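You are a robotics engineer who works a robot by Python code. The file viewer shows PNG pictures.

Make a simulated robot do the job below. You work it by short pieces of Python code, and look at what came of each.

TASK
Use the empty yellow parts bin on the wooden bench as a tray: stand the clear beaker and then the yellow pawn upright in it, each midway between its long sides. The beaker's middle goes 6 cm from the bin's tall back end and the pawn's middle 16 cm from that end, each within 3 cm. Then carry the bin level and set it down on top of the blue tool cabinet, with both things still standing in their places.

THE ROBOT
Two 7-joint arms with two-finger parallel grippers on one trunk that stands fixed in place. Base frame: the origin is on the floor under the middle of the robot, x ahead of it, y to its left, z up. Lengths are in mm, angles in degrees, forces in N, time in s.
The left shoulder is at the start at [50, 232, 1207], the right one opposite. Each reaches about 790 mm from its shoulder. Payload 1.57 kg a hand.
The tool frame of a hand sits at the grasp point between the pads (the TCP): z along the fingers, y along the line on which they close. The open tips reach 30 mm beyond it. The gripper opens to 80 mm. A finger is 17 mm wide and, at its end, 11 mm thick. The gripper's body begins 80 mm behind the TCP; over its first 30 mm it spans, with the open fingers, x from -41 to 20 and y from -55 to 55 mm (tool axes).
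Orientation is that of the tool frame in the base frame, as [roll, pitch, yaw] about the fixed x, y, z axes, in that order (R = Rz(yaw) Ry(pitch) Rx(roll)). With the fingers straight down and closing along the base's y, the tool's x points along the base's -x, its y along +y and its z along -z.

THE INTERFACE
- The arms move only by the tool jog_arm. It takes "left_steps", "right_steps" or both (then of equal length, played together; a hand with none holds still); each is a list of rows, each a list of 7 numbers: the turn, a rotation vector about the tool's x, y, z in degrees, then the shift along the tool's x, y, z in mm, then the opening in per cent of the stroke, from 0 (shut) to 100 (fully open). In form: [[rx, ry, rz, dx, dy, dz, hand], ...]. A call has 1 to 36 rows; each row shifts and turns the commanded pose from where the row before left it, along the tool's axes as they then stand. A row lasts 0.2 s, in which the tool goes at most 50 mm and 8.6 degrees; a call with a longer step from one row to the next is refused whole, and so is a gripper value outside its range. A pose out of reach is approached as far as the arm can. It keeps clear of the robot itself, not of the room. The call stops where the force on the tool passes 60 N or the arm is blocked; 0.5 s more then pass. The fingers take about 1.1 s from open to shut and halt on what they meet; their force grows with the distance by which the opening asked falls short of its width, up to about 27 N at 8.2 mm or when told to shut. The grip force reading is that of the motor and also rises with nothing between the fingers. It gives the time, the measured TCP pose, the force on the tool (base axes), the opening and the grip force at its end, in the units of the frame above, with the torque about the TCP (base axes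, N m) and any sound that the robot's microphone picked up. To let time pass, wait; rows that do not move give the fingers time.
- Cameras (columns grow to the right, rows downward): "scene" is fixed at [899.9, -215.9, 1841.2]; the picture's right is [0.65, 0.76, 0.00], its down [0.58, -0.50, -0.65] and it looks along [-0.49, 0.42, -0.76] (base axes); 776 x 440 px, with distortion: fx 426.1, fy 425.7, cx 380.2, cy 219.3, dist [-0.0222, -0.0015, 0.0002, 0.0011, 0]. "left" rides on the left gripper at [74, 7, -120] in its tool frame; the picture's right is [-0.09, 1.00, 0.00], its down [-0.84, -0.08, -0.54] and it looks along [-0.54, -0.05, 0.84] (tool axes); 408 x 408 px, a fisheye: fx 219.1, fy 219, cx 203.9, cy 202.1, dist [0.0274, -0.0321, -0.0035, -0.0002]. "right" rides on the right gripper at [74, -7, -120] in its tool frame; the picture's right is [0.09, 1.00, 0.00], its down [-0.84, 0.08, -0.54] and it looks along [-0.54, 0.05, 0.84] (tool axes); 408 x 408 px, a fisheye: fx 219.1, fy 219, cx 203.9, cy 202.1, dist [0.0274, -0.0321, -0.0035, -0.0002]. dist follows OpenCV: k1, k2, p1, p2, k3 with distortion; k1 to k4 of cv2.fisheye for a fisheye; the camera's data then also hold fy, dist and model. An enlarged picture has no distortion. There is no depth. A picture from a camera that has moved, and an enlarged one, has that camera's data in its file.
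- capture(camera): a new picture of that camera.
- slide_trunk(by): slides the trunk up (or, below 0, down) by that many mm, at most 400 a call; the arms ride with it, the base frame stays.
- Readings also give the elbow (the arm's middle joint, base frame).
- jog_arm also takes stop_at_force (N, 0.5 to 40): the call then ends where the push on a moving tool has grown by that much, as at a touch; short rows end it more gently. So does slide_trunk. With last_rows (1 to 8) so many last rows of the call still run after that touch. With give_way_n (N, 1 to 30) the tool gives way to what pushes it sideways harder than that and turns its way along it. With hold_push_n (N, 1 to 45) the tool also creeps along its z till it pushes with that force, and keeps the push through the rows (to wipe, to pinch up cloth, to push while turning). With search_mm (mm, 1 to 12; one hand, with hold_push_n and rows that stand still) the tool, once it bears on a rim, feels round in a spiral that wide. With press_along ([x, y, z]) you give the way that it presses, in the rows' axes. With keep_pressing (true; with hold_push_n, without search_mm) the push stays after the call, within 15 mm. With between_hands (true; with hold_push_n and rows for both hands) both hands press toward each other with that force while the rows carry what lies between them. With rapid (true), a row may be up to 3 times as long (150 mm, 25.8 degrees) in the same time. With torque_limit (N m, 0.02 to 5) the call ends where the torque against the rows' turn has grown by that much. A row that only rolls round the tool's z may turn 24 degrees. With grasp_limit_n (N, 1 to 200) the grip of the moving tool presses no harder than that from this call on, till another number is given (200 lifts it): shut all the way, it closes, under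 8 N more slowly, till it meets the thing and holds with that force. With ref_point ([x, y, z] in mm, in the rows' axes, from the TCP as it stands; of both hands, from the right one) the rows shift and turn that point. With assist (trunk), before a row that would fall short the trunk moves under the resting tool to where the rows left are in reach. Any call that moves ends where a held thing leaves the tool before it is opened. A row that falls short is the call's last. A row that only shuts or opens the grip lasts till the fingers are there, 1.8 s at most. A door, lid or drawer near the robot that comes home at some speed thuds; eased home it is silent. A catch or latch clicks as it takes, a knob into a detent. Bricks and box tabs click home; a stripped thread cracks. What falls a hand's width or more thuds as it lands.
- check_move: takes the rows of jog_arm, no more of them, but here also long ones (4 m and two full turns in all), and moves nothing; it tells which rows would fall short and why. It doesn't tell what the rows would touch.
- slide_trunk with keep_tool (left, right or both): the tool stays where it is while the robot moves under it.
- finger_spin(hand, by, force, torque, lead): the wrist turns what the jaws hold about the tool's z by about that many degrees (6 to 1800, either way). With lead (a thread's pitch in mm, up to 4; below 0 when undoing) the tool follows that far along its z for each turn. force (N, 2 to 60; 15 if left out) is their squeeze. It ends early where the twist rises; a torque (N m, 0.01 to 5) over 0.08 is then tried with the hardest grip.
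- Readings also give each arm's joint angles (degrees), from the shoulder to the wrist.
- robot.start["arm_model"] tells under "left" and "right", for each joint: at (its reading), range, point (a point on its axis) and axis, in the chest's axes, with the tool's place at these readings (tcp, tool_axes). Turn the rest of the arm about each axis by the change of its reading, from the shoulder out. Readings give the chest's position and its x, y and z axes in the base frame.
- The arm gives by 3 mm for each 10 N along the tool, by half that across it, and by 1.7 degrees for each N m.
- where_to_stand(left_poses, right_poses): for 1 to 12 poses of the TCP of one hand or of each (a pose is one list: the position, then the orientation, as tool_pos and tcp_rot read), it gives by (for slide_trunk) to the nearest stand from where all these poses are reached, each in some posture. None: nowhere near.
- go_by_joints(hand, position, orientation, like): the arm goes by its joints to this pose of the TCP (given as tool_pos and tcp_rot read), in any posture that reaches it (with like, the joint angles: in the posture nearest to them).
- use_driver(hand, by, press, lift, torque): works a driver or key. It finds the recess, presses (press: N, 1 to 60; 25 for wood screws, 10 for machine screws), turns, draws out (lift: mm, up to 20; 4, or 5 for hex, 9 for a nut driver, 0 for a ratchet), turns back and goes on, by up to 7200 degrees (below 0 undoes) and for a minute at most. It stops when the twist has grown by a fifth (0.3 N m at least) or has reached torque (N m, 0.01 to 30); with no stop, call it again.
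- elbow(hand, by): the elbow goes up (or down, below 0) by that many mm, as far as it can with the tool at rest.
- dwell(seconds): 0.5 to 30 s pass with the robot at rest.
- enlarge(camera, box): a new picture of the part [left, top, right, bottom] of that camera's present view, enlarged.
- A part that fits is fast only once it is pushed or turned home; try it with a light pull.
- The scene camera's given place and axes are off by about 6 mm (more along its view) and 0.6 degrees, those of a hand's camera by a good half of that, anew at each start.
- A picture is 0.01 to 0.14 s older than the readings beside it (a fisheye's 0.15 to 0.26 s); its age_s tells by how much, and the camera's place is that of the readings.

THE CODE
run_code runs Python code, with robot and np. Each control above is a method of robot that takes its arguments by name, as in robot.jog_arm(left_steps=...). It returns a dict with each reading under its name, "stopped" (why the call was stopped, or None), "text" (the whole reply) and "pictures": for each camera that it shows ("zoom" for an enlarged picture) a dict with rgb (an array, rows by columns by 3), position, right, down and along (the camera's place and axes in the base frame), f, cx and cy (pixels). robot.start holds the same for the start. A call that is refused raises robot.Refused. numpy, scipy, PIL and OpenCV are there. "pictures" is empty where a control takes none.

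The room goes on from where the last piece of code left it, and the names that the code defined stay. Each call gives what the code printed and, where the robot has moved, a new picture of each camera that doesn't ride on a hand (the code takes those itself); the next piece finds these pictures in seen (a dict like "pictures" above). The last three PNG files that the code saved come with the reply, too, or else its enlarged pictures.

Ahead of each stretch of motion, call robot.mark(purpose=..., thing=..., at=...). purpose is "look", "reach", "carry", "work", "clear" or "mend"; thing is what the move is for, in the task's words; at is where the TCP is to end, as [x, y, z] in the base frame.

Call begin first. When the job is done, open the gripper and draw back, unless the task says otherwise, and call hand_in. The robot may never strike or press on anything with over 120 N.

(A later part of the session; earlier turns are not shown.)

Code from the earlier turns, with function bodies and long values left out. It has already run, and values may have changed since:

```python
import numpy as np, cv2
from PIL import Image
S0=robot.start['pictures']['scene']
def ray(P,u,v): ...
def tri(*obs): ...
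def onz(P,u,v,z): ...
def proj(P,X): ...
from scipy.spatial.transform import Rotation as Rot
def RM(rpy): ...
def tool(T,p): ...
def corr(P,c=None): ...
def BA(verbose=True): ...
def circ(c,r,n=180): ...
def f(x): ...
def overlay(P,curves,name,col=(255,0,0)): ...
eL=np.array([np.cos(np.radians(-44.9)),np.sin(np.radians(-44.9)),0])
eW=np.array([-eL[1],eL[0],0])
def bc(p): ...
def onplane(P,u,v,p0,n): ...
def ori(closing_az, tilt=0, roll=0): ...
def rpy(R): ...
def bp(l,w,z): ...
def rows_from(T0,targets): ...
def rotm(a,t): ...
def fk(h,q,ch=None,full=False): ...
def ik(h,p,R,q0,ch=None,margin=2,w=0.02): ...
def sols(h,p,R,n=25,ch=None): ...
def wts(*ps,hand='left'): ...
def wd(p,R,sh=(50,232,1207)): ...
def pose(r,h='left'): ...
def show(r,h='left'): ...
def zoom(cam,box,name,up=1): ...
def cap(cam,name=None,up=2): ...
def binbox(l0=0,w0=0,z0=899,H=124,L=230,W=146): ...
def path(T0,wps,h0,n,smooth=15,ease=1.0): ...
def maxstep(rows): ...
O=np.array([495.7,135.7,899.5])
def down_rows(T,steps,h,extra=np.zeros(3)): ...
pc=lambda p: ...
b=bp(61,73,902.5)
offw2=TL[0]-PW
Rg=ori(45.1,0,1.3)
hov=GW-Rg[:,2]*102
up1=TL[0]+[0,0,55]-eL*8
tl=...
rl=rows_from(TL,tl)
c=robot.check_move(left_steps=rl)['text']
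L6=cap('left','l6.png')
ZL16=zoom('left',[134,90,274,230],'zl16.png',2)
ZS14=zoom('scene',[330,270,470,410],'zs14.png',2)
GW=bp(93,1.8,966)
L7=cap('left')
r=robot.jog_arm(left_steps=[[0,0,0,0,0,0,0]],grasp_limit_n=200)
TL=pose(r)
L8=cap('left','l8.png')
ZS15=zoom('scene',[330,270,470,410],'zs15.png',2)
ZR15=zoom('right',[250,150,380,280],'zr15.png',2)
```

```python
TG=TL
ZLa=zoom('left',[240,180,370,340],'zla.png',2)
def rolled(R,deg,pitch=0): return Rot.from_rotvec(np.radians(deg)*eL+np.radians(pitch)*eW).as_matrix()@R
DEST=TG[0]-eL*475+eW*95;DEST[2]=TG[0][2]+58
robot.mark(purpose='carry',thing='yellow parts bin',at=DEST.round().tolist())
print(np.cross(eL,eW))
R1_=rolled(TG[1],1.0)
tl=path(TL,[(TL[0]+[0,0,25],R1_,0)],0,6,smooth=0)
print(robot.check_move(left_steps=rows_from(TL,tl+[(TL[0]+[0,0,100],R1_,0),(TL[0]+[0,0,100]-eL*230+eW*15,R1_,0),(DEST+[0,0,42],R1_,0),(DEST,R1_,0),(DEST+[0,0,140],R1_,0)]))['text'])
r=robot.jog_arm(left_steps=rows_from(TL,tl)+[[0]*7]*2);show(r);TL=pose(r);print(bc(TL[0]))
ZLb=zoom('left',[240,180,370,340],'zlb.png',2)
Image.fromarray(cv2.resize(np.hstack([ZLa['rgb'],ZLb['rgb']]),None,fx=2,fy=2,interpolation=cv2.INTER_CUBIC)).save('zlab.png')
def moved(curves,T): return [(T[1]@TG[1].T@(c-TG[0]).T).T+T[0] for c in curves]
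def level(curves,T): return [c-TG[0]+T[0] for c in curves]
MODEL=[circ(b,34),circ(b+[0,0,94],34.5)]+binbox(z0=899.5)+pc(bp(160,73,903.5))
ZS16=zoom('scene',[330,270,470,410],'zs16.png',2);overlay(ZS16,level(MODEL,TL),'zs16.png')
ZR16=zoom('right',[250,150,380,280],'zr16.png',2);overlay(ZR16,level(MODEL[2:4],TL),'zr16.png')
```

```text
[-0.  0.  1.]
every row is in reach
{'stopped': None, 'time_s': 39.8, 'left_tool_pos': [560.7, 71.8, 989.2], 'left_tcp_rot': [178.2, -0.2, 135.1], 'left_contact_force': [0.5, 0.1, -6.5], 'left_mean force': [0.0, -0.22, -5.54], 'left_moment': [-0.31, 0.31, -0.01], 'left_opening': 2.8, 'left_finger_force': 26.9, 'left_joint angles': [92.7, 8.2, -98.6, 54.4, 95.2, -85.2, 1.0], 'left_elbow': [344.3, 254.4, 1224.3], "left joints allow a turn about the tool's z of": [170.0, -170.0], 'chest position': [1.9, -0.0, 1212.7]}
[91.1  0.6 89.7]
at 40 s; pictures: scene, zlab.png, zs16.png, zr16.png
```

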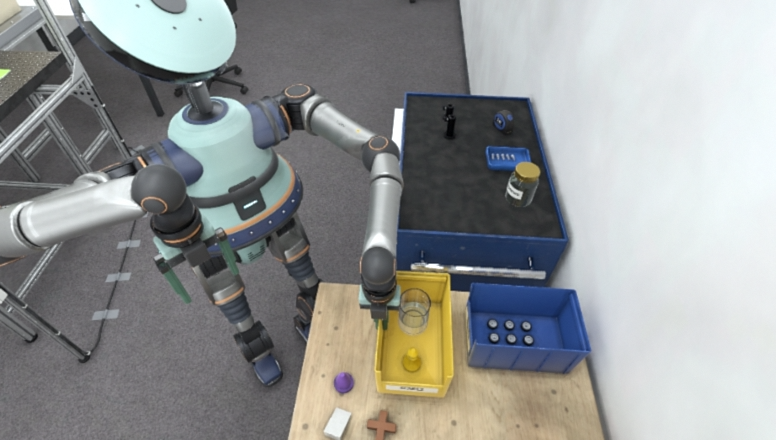

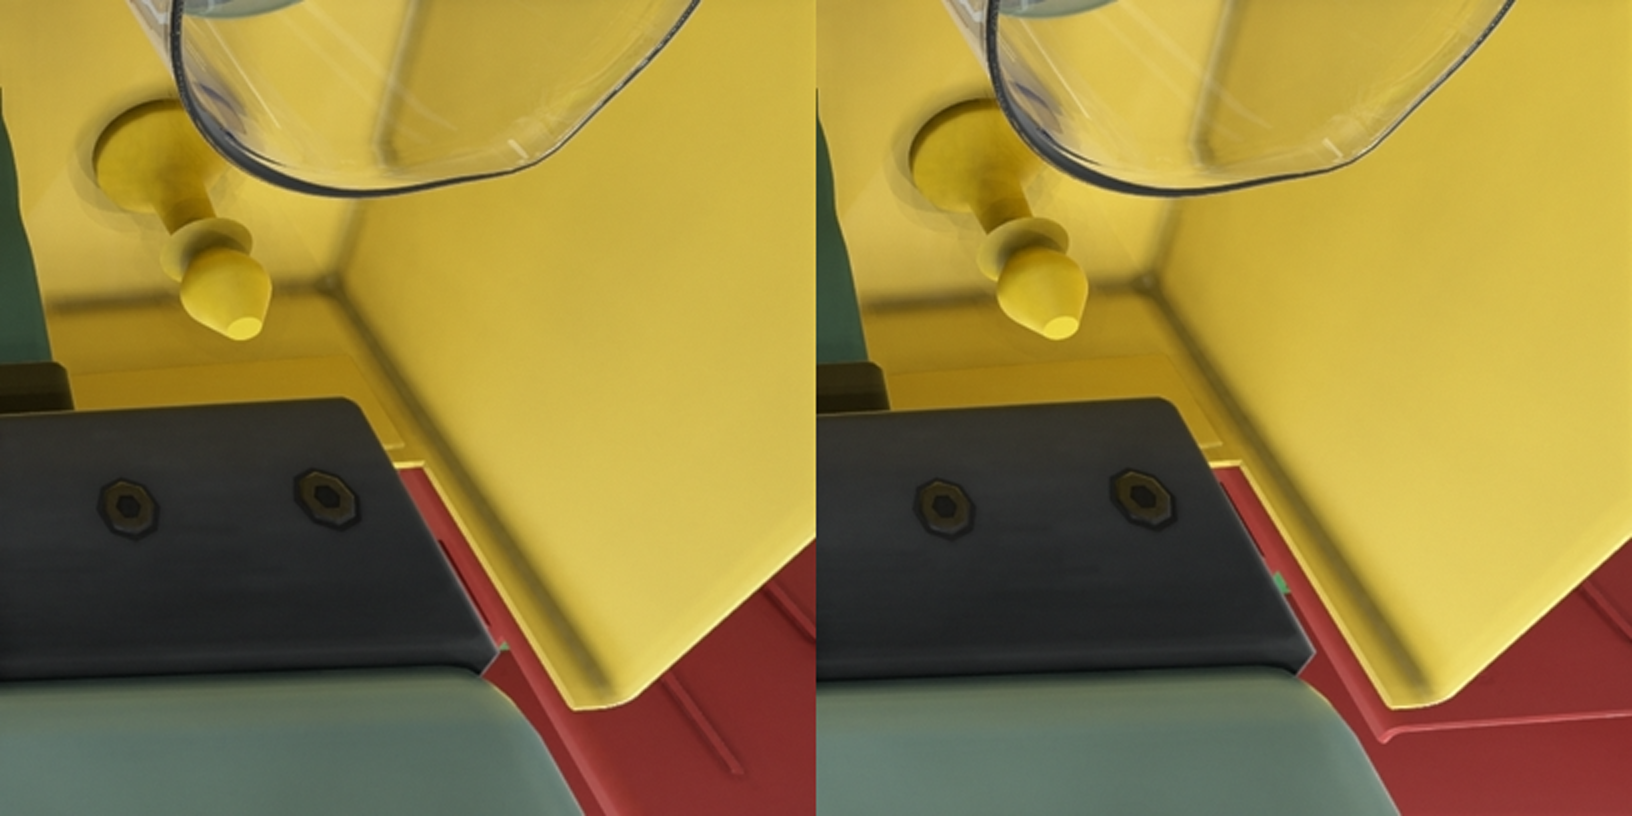

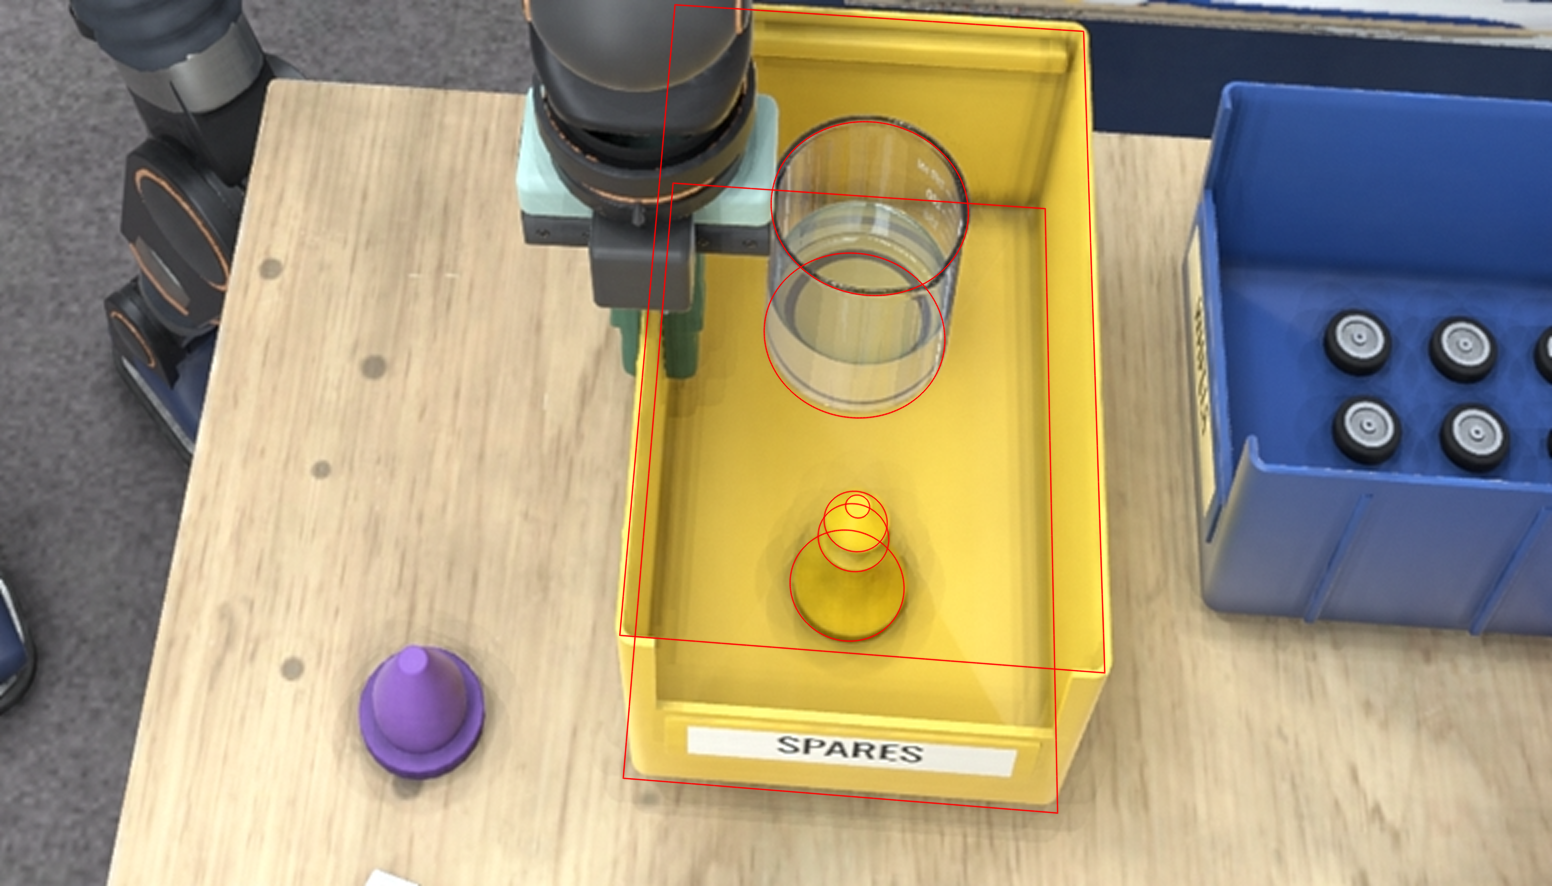

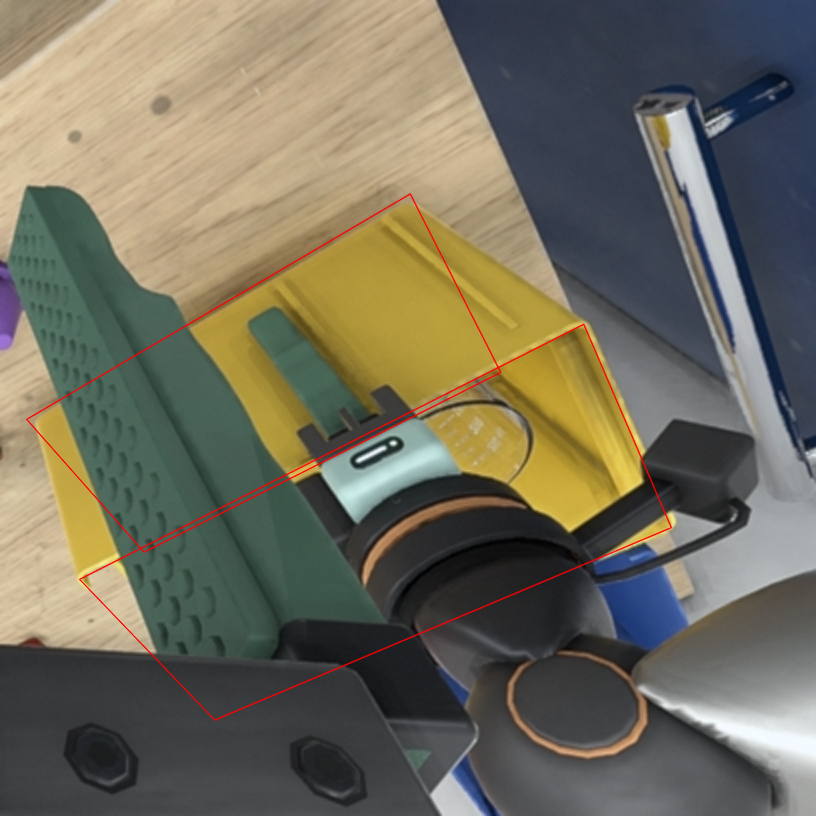

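```python
zc=TG[0][2]+108
Rl=TG[1]
wp=[(np.r_[(TL[0]-eL*12)[:2],zc],Rl,0),(np.r_[(TG[0]-eL*220+eW*14)[:2],zc],Rl,0),(np.r_[DEST[:2],zc],Rl,0),(np.r_[DEST[:2],TG[0][2]+73],Rl,0)]
tl=path(TL,wp,0,32,smooth=24)
rl=rows_from(TL,tl);print(maxstep(rl));print(np.array([bc(t[0]-TG[0]+O) for t in tl]).round().T)
c=robot.check_move(left_steps=rl)['text'];print(c);assert 'every row' in c
robot.mark(purpose='carry',thing='yellow parts bin',at=DEST.round().tolist())
r=robot.jog_arm(left_steps=rl);show(r);TL=pose(r);print(bc(TL[0]-TG[0]+O),np.degrees(Rot.from_matrix(TL[1]@TG[1].T).as_rotvec()))
ZLc=zoom('left',[240,180,370,340],'zlc.png',2)
L9=cap('left','l9.png')
ZS17=zoom('scene',[380,90,580,260],'zs17.png',2);overlay(ZS17,level(MODEL,TL),'zs17.png')
```

```text
(np.float64(29.0), np.float64(0.1))
[[  -1.   -2.   -3.   -4.   -6.   -9.  -14.  -23.  -39.  -61.  -86. -112.
  -140. -168. -196. -225. -253. -281. -308. -334. -359. -383. -405. -425.
  -443. -457. -466. -471. -473. -474. -475. -475.]
 [  -1.   -1.   -1.   -1.   -1.   -1.   -1.   -0.    1.    3.    4.    6.
     8.   10.   13.   17.   25.   33.   42.   50.   58.   66.   73.   79.
    85.   89.   92.   94.   94.   95.   95.   95.]
 [  27.   31.   38.   48.   60.   74.   88.  100.  106.  108.  108.  108.
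   108.  108.  108.  108.  108.  108.  108.  108.  108.  108.  108.  108.
   107.  104.   98.   91.   84.   78.   74.   73.]]
every row is in reach
{'stopped': None, 'time_s': 46.5, 'left_tool_pos': [292.5, 473.1, 1037.6], 'left_tcp_rot': [178.5, 0.3, 135.2], 'left_contact_force': [0.0, 0.6, -6.2], 'left_moment': [-0.3, 0.31, 0.02], 'left_opening': 2.8, 'left_finger_force': 26.8, 'left_joint angles': [104.2, 101.7, -94.5, 116.8, 90.4, -98.6, -29.7], 'left_elbow': [13.8, 527.1, 1199.5], "left joints allow a turn about the tool's z of": [140.0, -200.0], 'chest position': [0.3, 1.6, 1210.2]}
[-474.2   94.    73.6] [ 0.00036959 -0.14142021  0.10043628]
at 47 s; pictures: scene, zlc.png, l9.png, zs17.png
```

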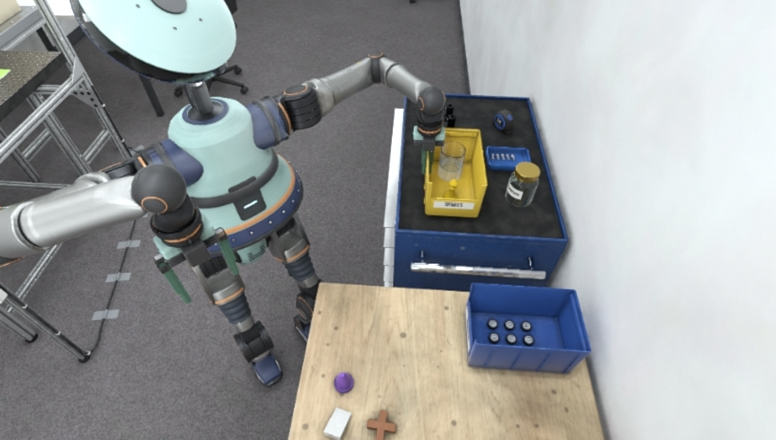

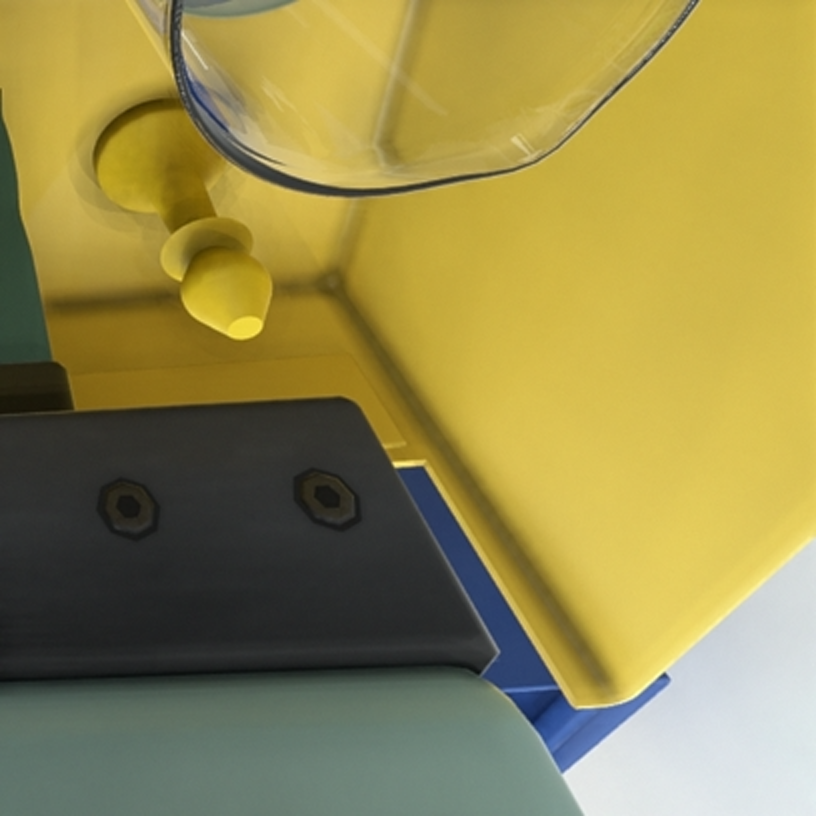

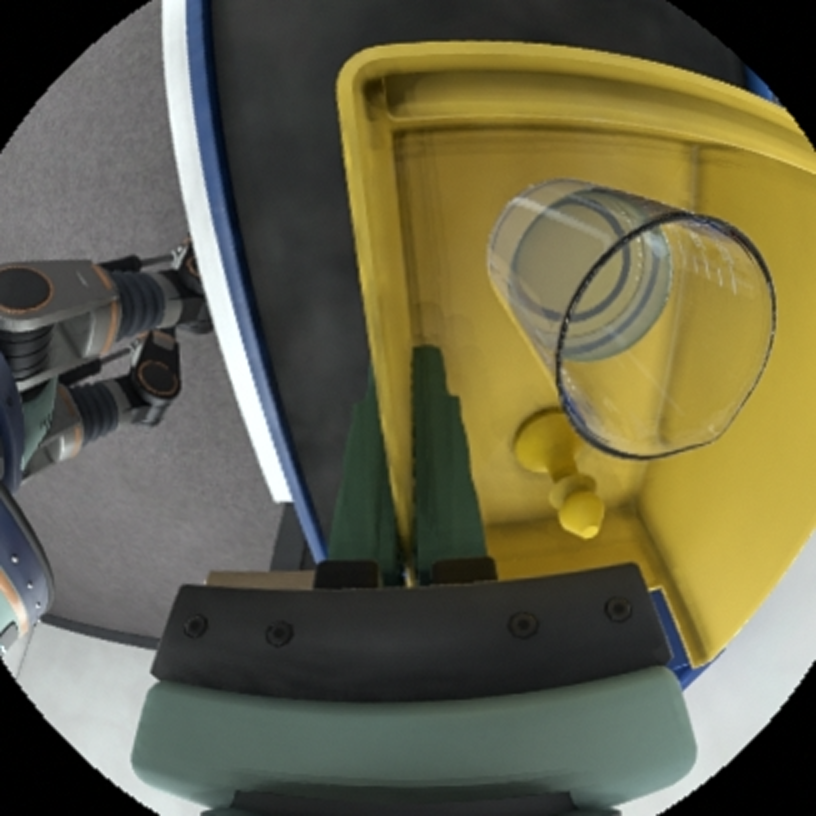

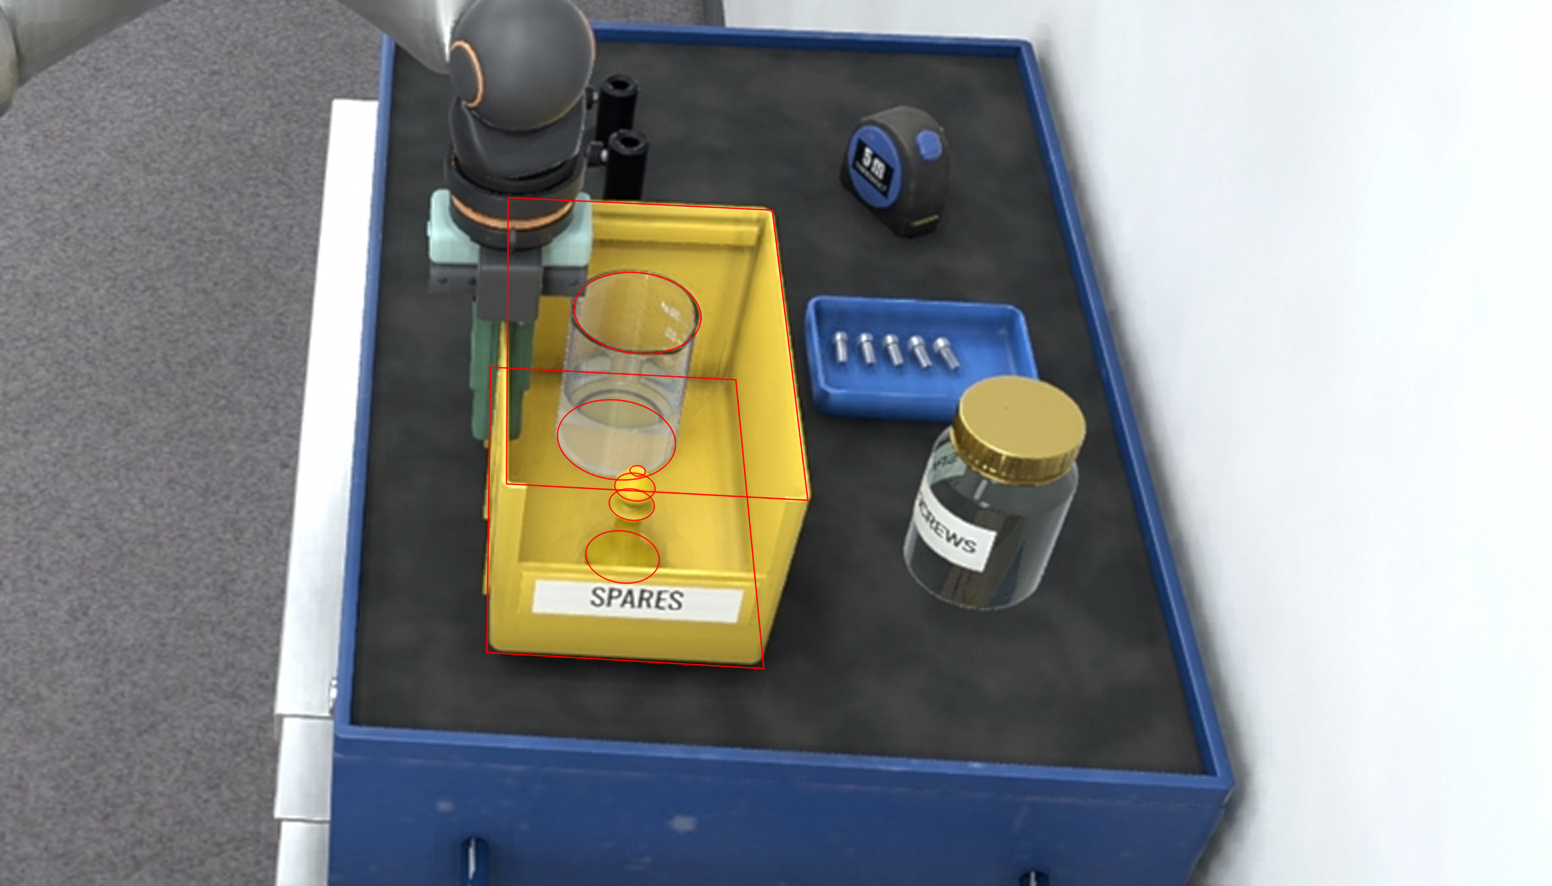

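```python
r=robot.jog_arm(left_steps=down_rows(TL,[3,3,3]+[2]*9,0),stop_at_force=5);show(r);TL=pose(r);print(bc(TL[0]-TG[0]+O),np.degrees(Rot.from_matrix(TL[1]@TG[1].T).as_rotvec()))
```

```text
{'stopped': "stopped in row 8 (left hand): the force on the tool changed by as much as was asked; the commanded pose now lies on the row's line, as far along as the tool got", 'time_s': 48.5, 'left_tool_pos': [293.4, 473.8, 1025.9], 'left_tcp_rot': [178.5, 0.2, 135.2], 'left_contact_force': [0.4, 0.0, -4.2], 'left_moment': [-0.24, 0.38, 0.01], 'left_opening': 2.8, 'left_finger_force': 26.8, 'left_joint angles': [105.6, 101.9, -98.1, 116.8, 89.0, -96.9, -29.9], 'left_elbow': [10.7, 521.1, 1197.6], "left joints allow a turn about the tool's z of": [140.0, -200.0], 'chest position': [-0.9, 0.0, 1209.1]}
[-474.    95.2   61.9] [ 0.07089513 -0.0705249   0.10034904]
at 49 s; pictures: scene
```

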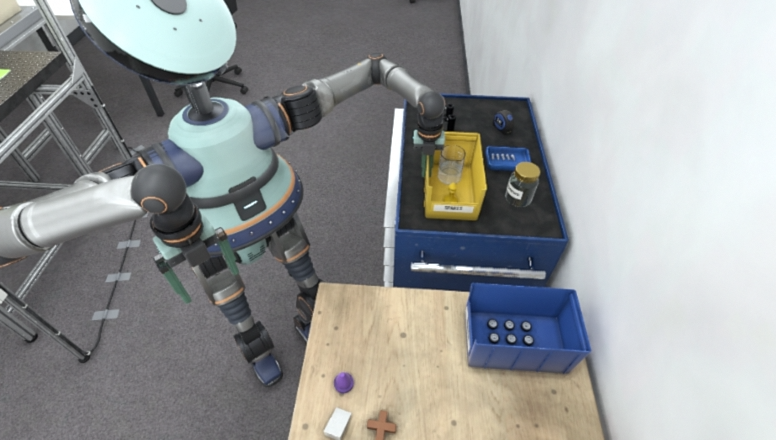

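```python
t=[(TL[0]+[0,0,-1.0],rolled(TL[1],-0.4),0),(TL[0]+[0,0,-1.8],rolled(TL[1],-0.75),0)]
r=robot.jog_arm(left_steps=rows_from(TL,t)+[[0]*7]*2);show(r);TL=pose(r);print(bc(TL[0]-TG[0]+O),np.degrees(Rot.from_matrix(TL[1]@TG[1].T).as_rotvec()))
```

```text
{'stopped': None, 'time_s': 49.4, 'left_tool_pos': [293.6, 474.0, 1025.8], 'left_tcp_rot': [178.6, 0.1, 135.1], 'left_contact_force': [1.0, 0.0, -2.9], 'left_mean force': [0.13, -0.18, -2.86], 'left_moment': [-0.17, 0.24, 0.0], 'left_opening': 2.8, 'left_finger_force': 27.2, 'left_joint angles': [105.5, 101.7, -98.1, 116.5, 89.2, -97.0, -30.0], 'left_elbow': [11.1, 526.1, 1197.6], "left joints allow a turn about the tool's z of": [140.0, -200.0], 'chest position': [-0.8, -0.1, 1209.2]}
[-474.    95.4   61.8] [ 7.05871571e-02  7.08339838e-02 -8.10999755e-16]
at 49 s; pictures: scene
```

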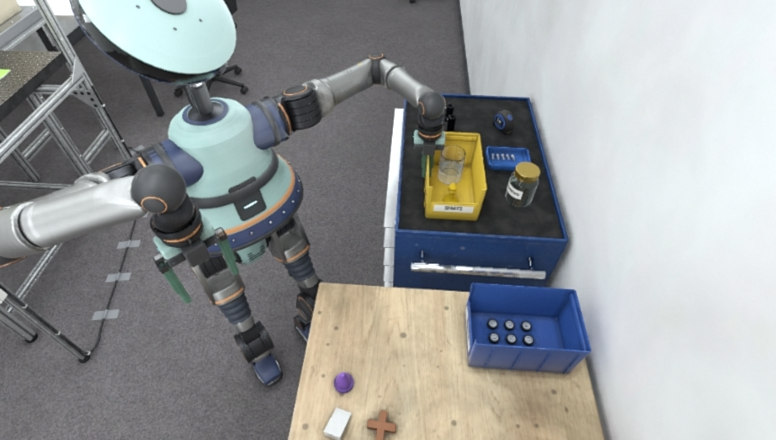

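```python
END=TL[0]-TL[1][:,2]*175
robot.mark(purpose='clear',thing='yellow parts bin',at=END.round().tolist())
tl=path(TL,[(TL[0]-TL[1][:,2]*100,TL[1],30),(END,TL[1],80)],30,9,smooth=3)
rl=rows_from(TL,tl);print(maxstep(rl),[round(t[2]) for t in tl])
c=robot.check_move(left_steps=rl)['text'];print(c);assert 'every row' in c
TF=TL
r=robot.jog_arm(left_steps=[[0,0,0,0,0,0,30]]);show(r);assert r['left_opening']>20
r=robot.jog_arm(left_steps=rl);show(r);TL=pose(r)
L10=cap('left');overlay(L10,level(MODEL,TF),'l10.png')
ZS18=zoom('scene',[380,90,580,260],'zs18.png',2)
ZL18=zoom('left',[180,70,330,260],'zl18.png',2)
```

```text
(np.float64(30.4), np.float64(0.0)) [30, 30, 30, 30, 32, 51, 66, 76, 80]
every row is in reach
{'stopped': None, 'time_s': 50.2, 'left_tool_pos': [294.7, 474.5, 1023.9], 'left_tcp_rot': [179.1, 0.1, 135.1], 'left_contact_force': [0.1, 0.1, -0.7], 'left_mean force': [0.0, 0.06, -0.94], 'left_moment': [0.02, -0.03, -0.02], 'left_opening': 24.0, 'left_finger_force': 0.0, 'left_joint angles': [105.3, 101.5, -98.2, 115.9, 89.5, -96.9, -30.3], 'left_elbow': [14.8, 524.3, 1193.7], "left joints allow a turn about the tool's z of": [140.0, -200.0], 'chest position': [-1.0, -0.3, 1209.2]}
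{'stopped': None, 'time_s': 52.9, 'left_tool_pos': [293.0, 472.5, 1200.4], 'left_tcp_rot': [179.3, 0.2, 135.0], 'left_contact_force': [0.7, 0.4, -0.7], 'left_moment': [0.0, 0.02, 0.02], 'left_opening': 64.0, 'left_finger_force': 0.2, 'left_joint angles': [25.2, 106.2, 1.7, 102.8, 111.5, -112.0, -31.5], 'left_elbow': [33.0, 517.6, 1294.8], "left joints allow a turn about the tool's z of": [140.0, -230.0], 'chest position': [-0.9, -0.1, 1209.6]}
at 53 s; pictures: scene, l10.png, zs18.png, zl18.png
```

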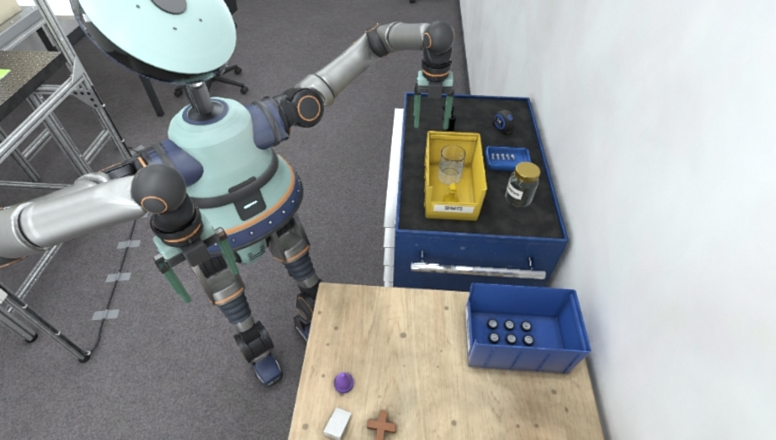

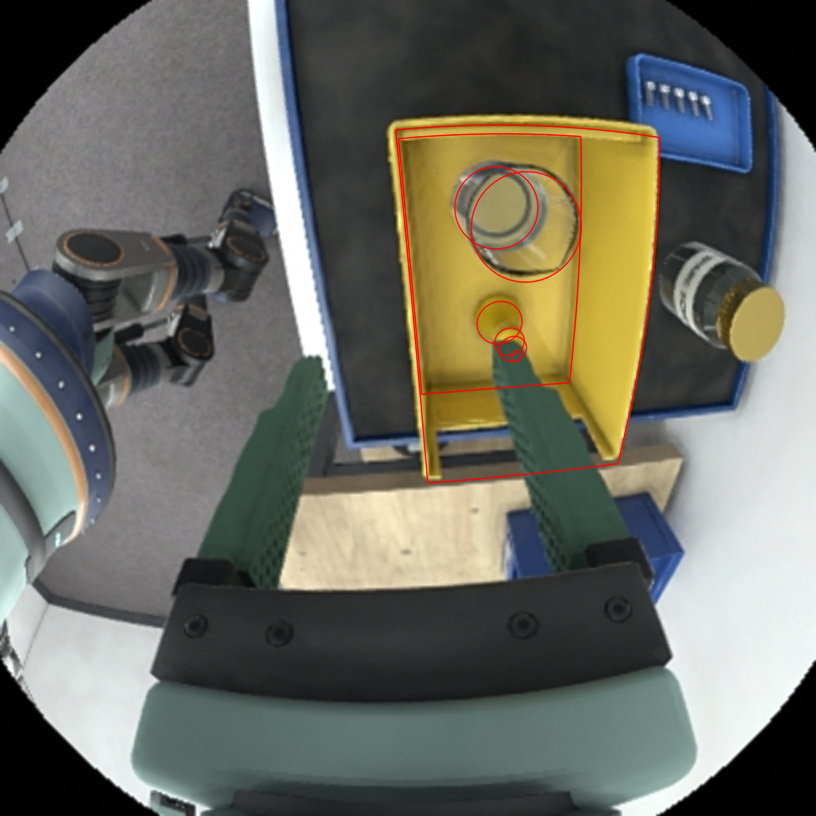

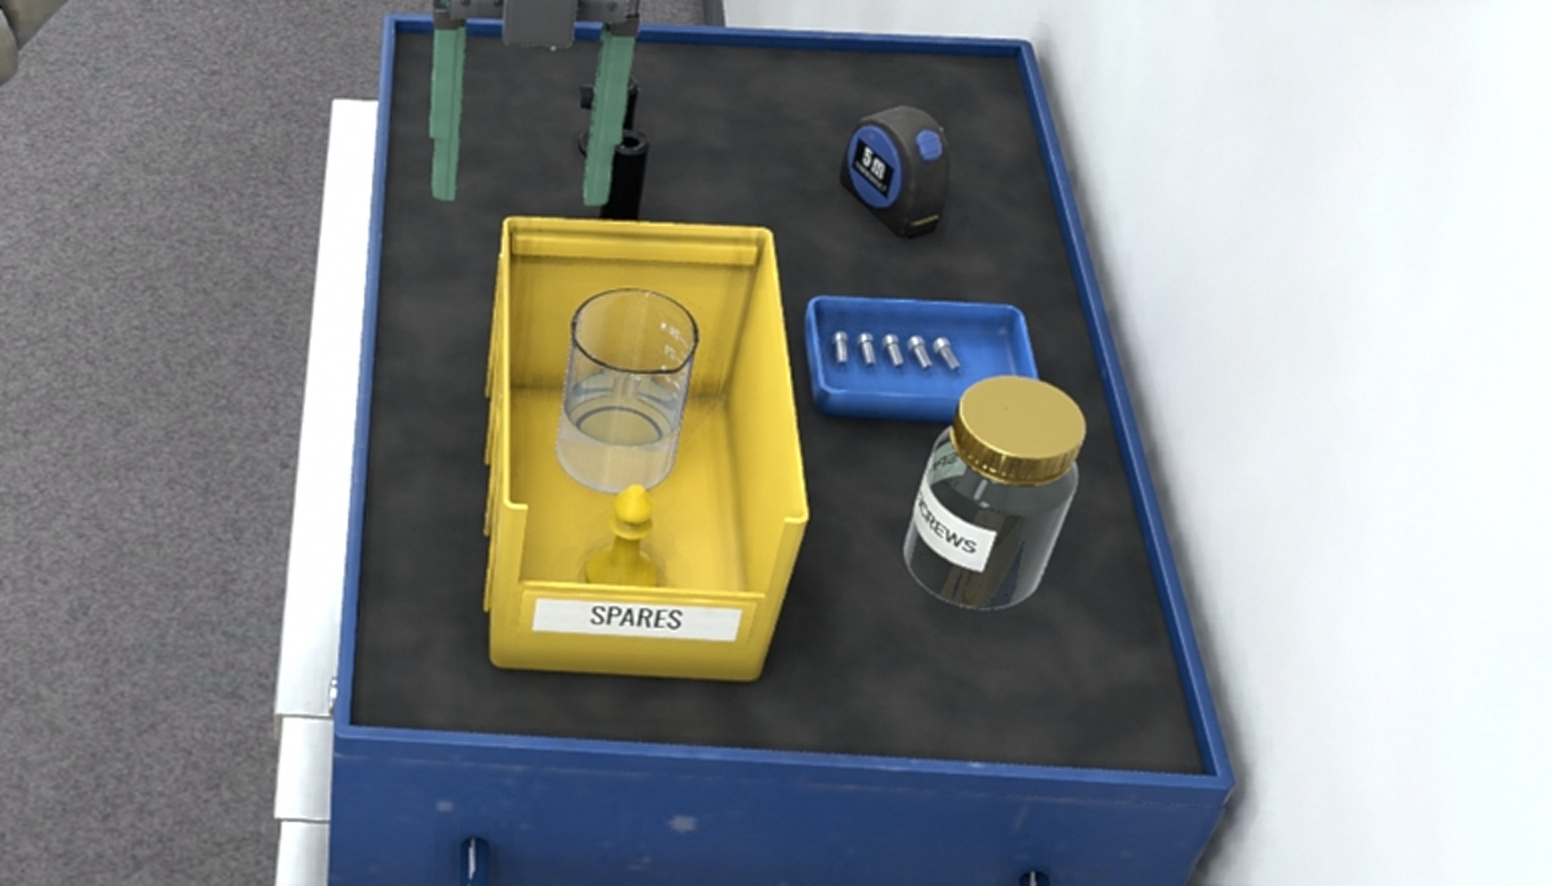

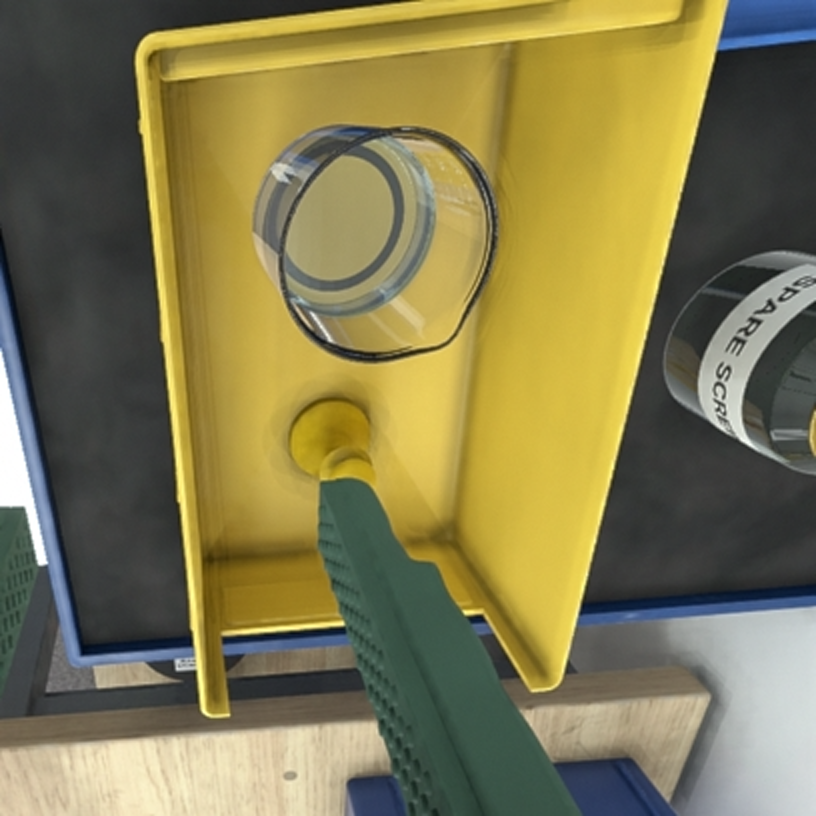

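```python
cS,cL=corr(ZS18),corr(ZL18);zr=961.3+124
for nm,P,pts,bk,pw,zp in (('scene',cS,[(505,217),(772,228),(505,506)],(634,330),(636,489),961.3+3.5+67.7),('left',cL,[(136,35),None,(201,717)],(388,243),(330,440),961.3+3.5+3)):
    a=onz(P,*pts[0],zr);c_=onz(P,*pts[2],zr);e1=(c_-a)/np.linalg.norm(c_-a);e2=np.array([-e1[1],e1[0],0])
    B=onz(P,*bk,961.3+3.5+94)-a;Pn=onz(P,*pw,zp)-a
    print(nm,'length',np.linalg.norm(c_-a).round(),'width',None if pts[1] is None else ((onz(P,*pts[1],zr)-a)@e2).round(),'beaker',(B@e1).round(),(B@e2).round(),'pawn',(Pn@e1).round(),(Pn@e2).round())
S1=cap('scene',up=1)
Image.fromarray(np.vstack([S0['rgb'],S1['rgb']])).save('cmp.png')
```

```text
scene length 231.0 width 149.0 beaker 61.0 73.0 pawn 159.0 74.0
left length 230.0 width None beaker 59.0 74.0 pawn 161.0 74.0
at 53 s; pictures: cmp.png
```

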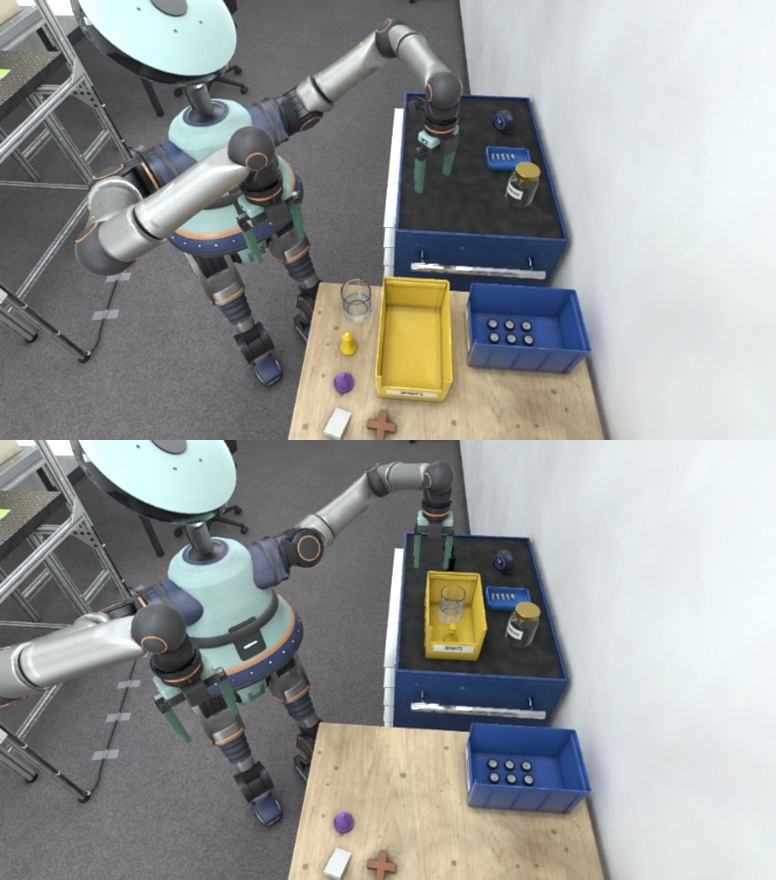

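Request:
hand_in()

```text
Handed in.
```

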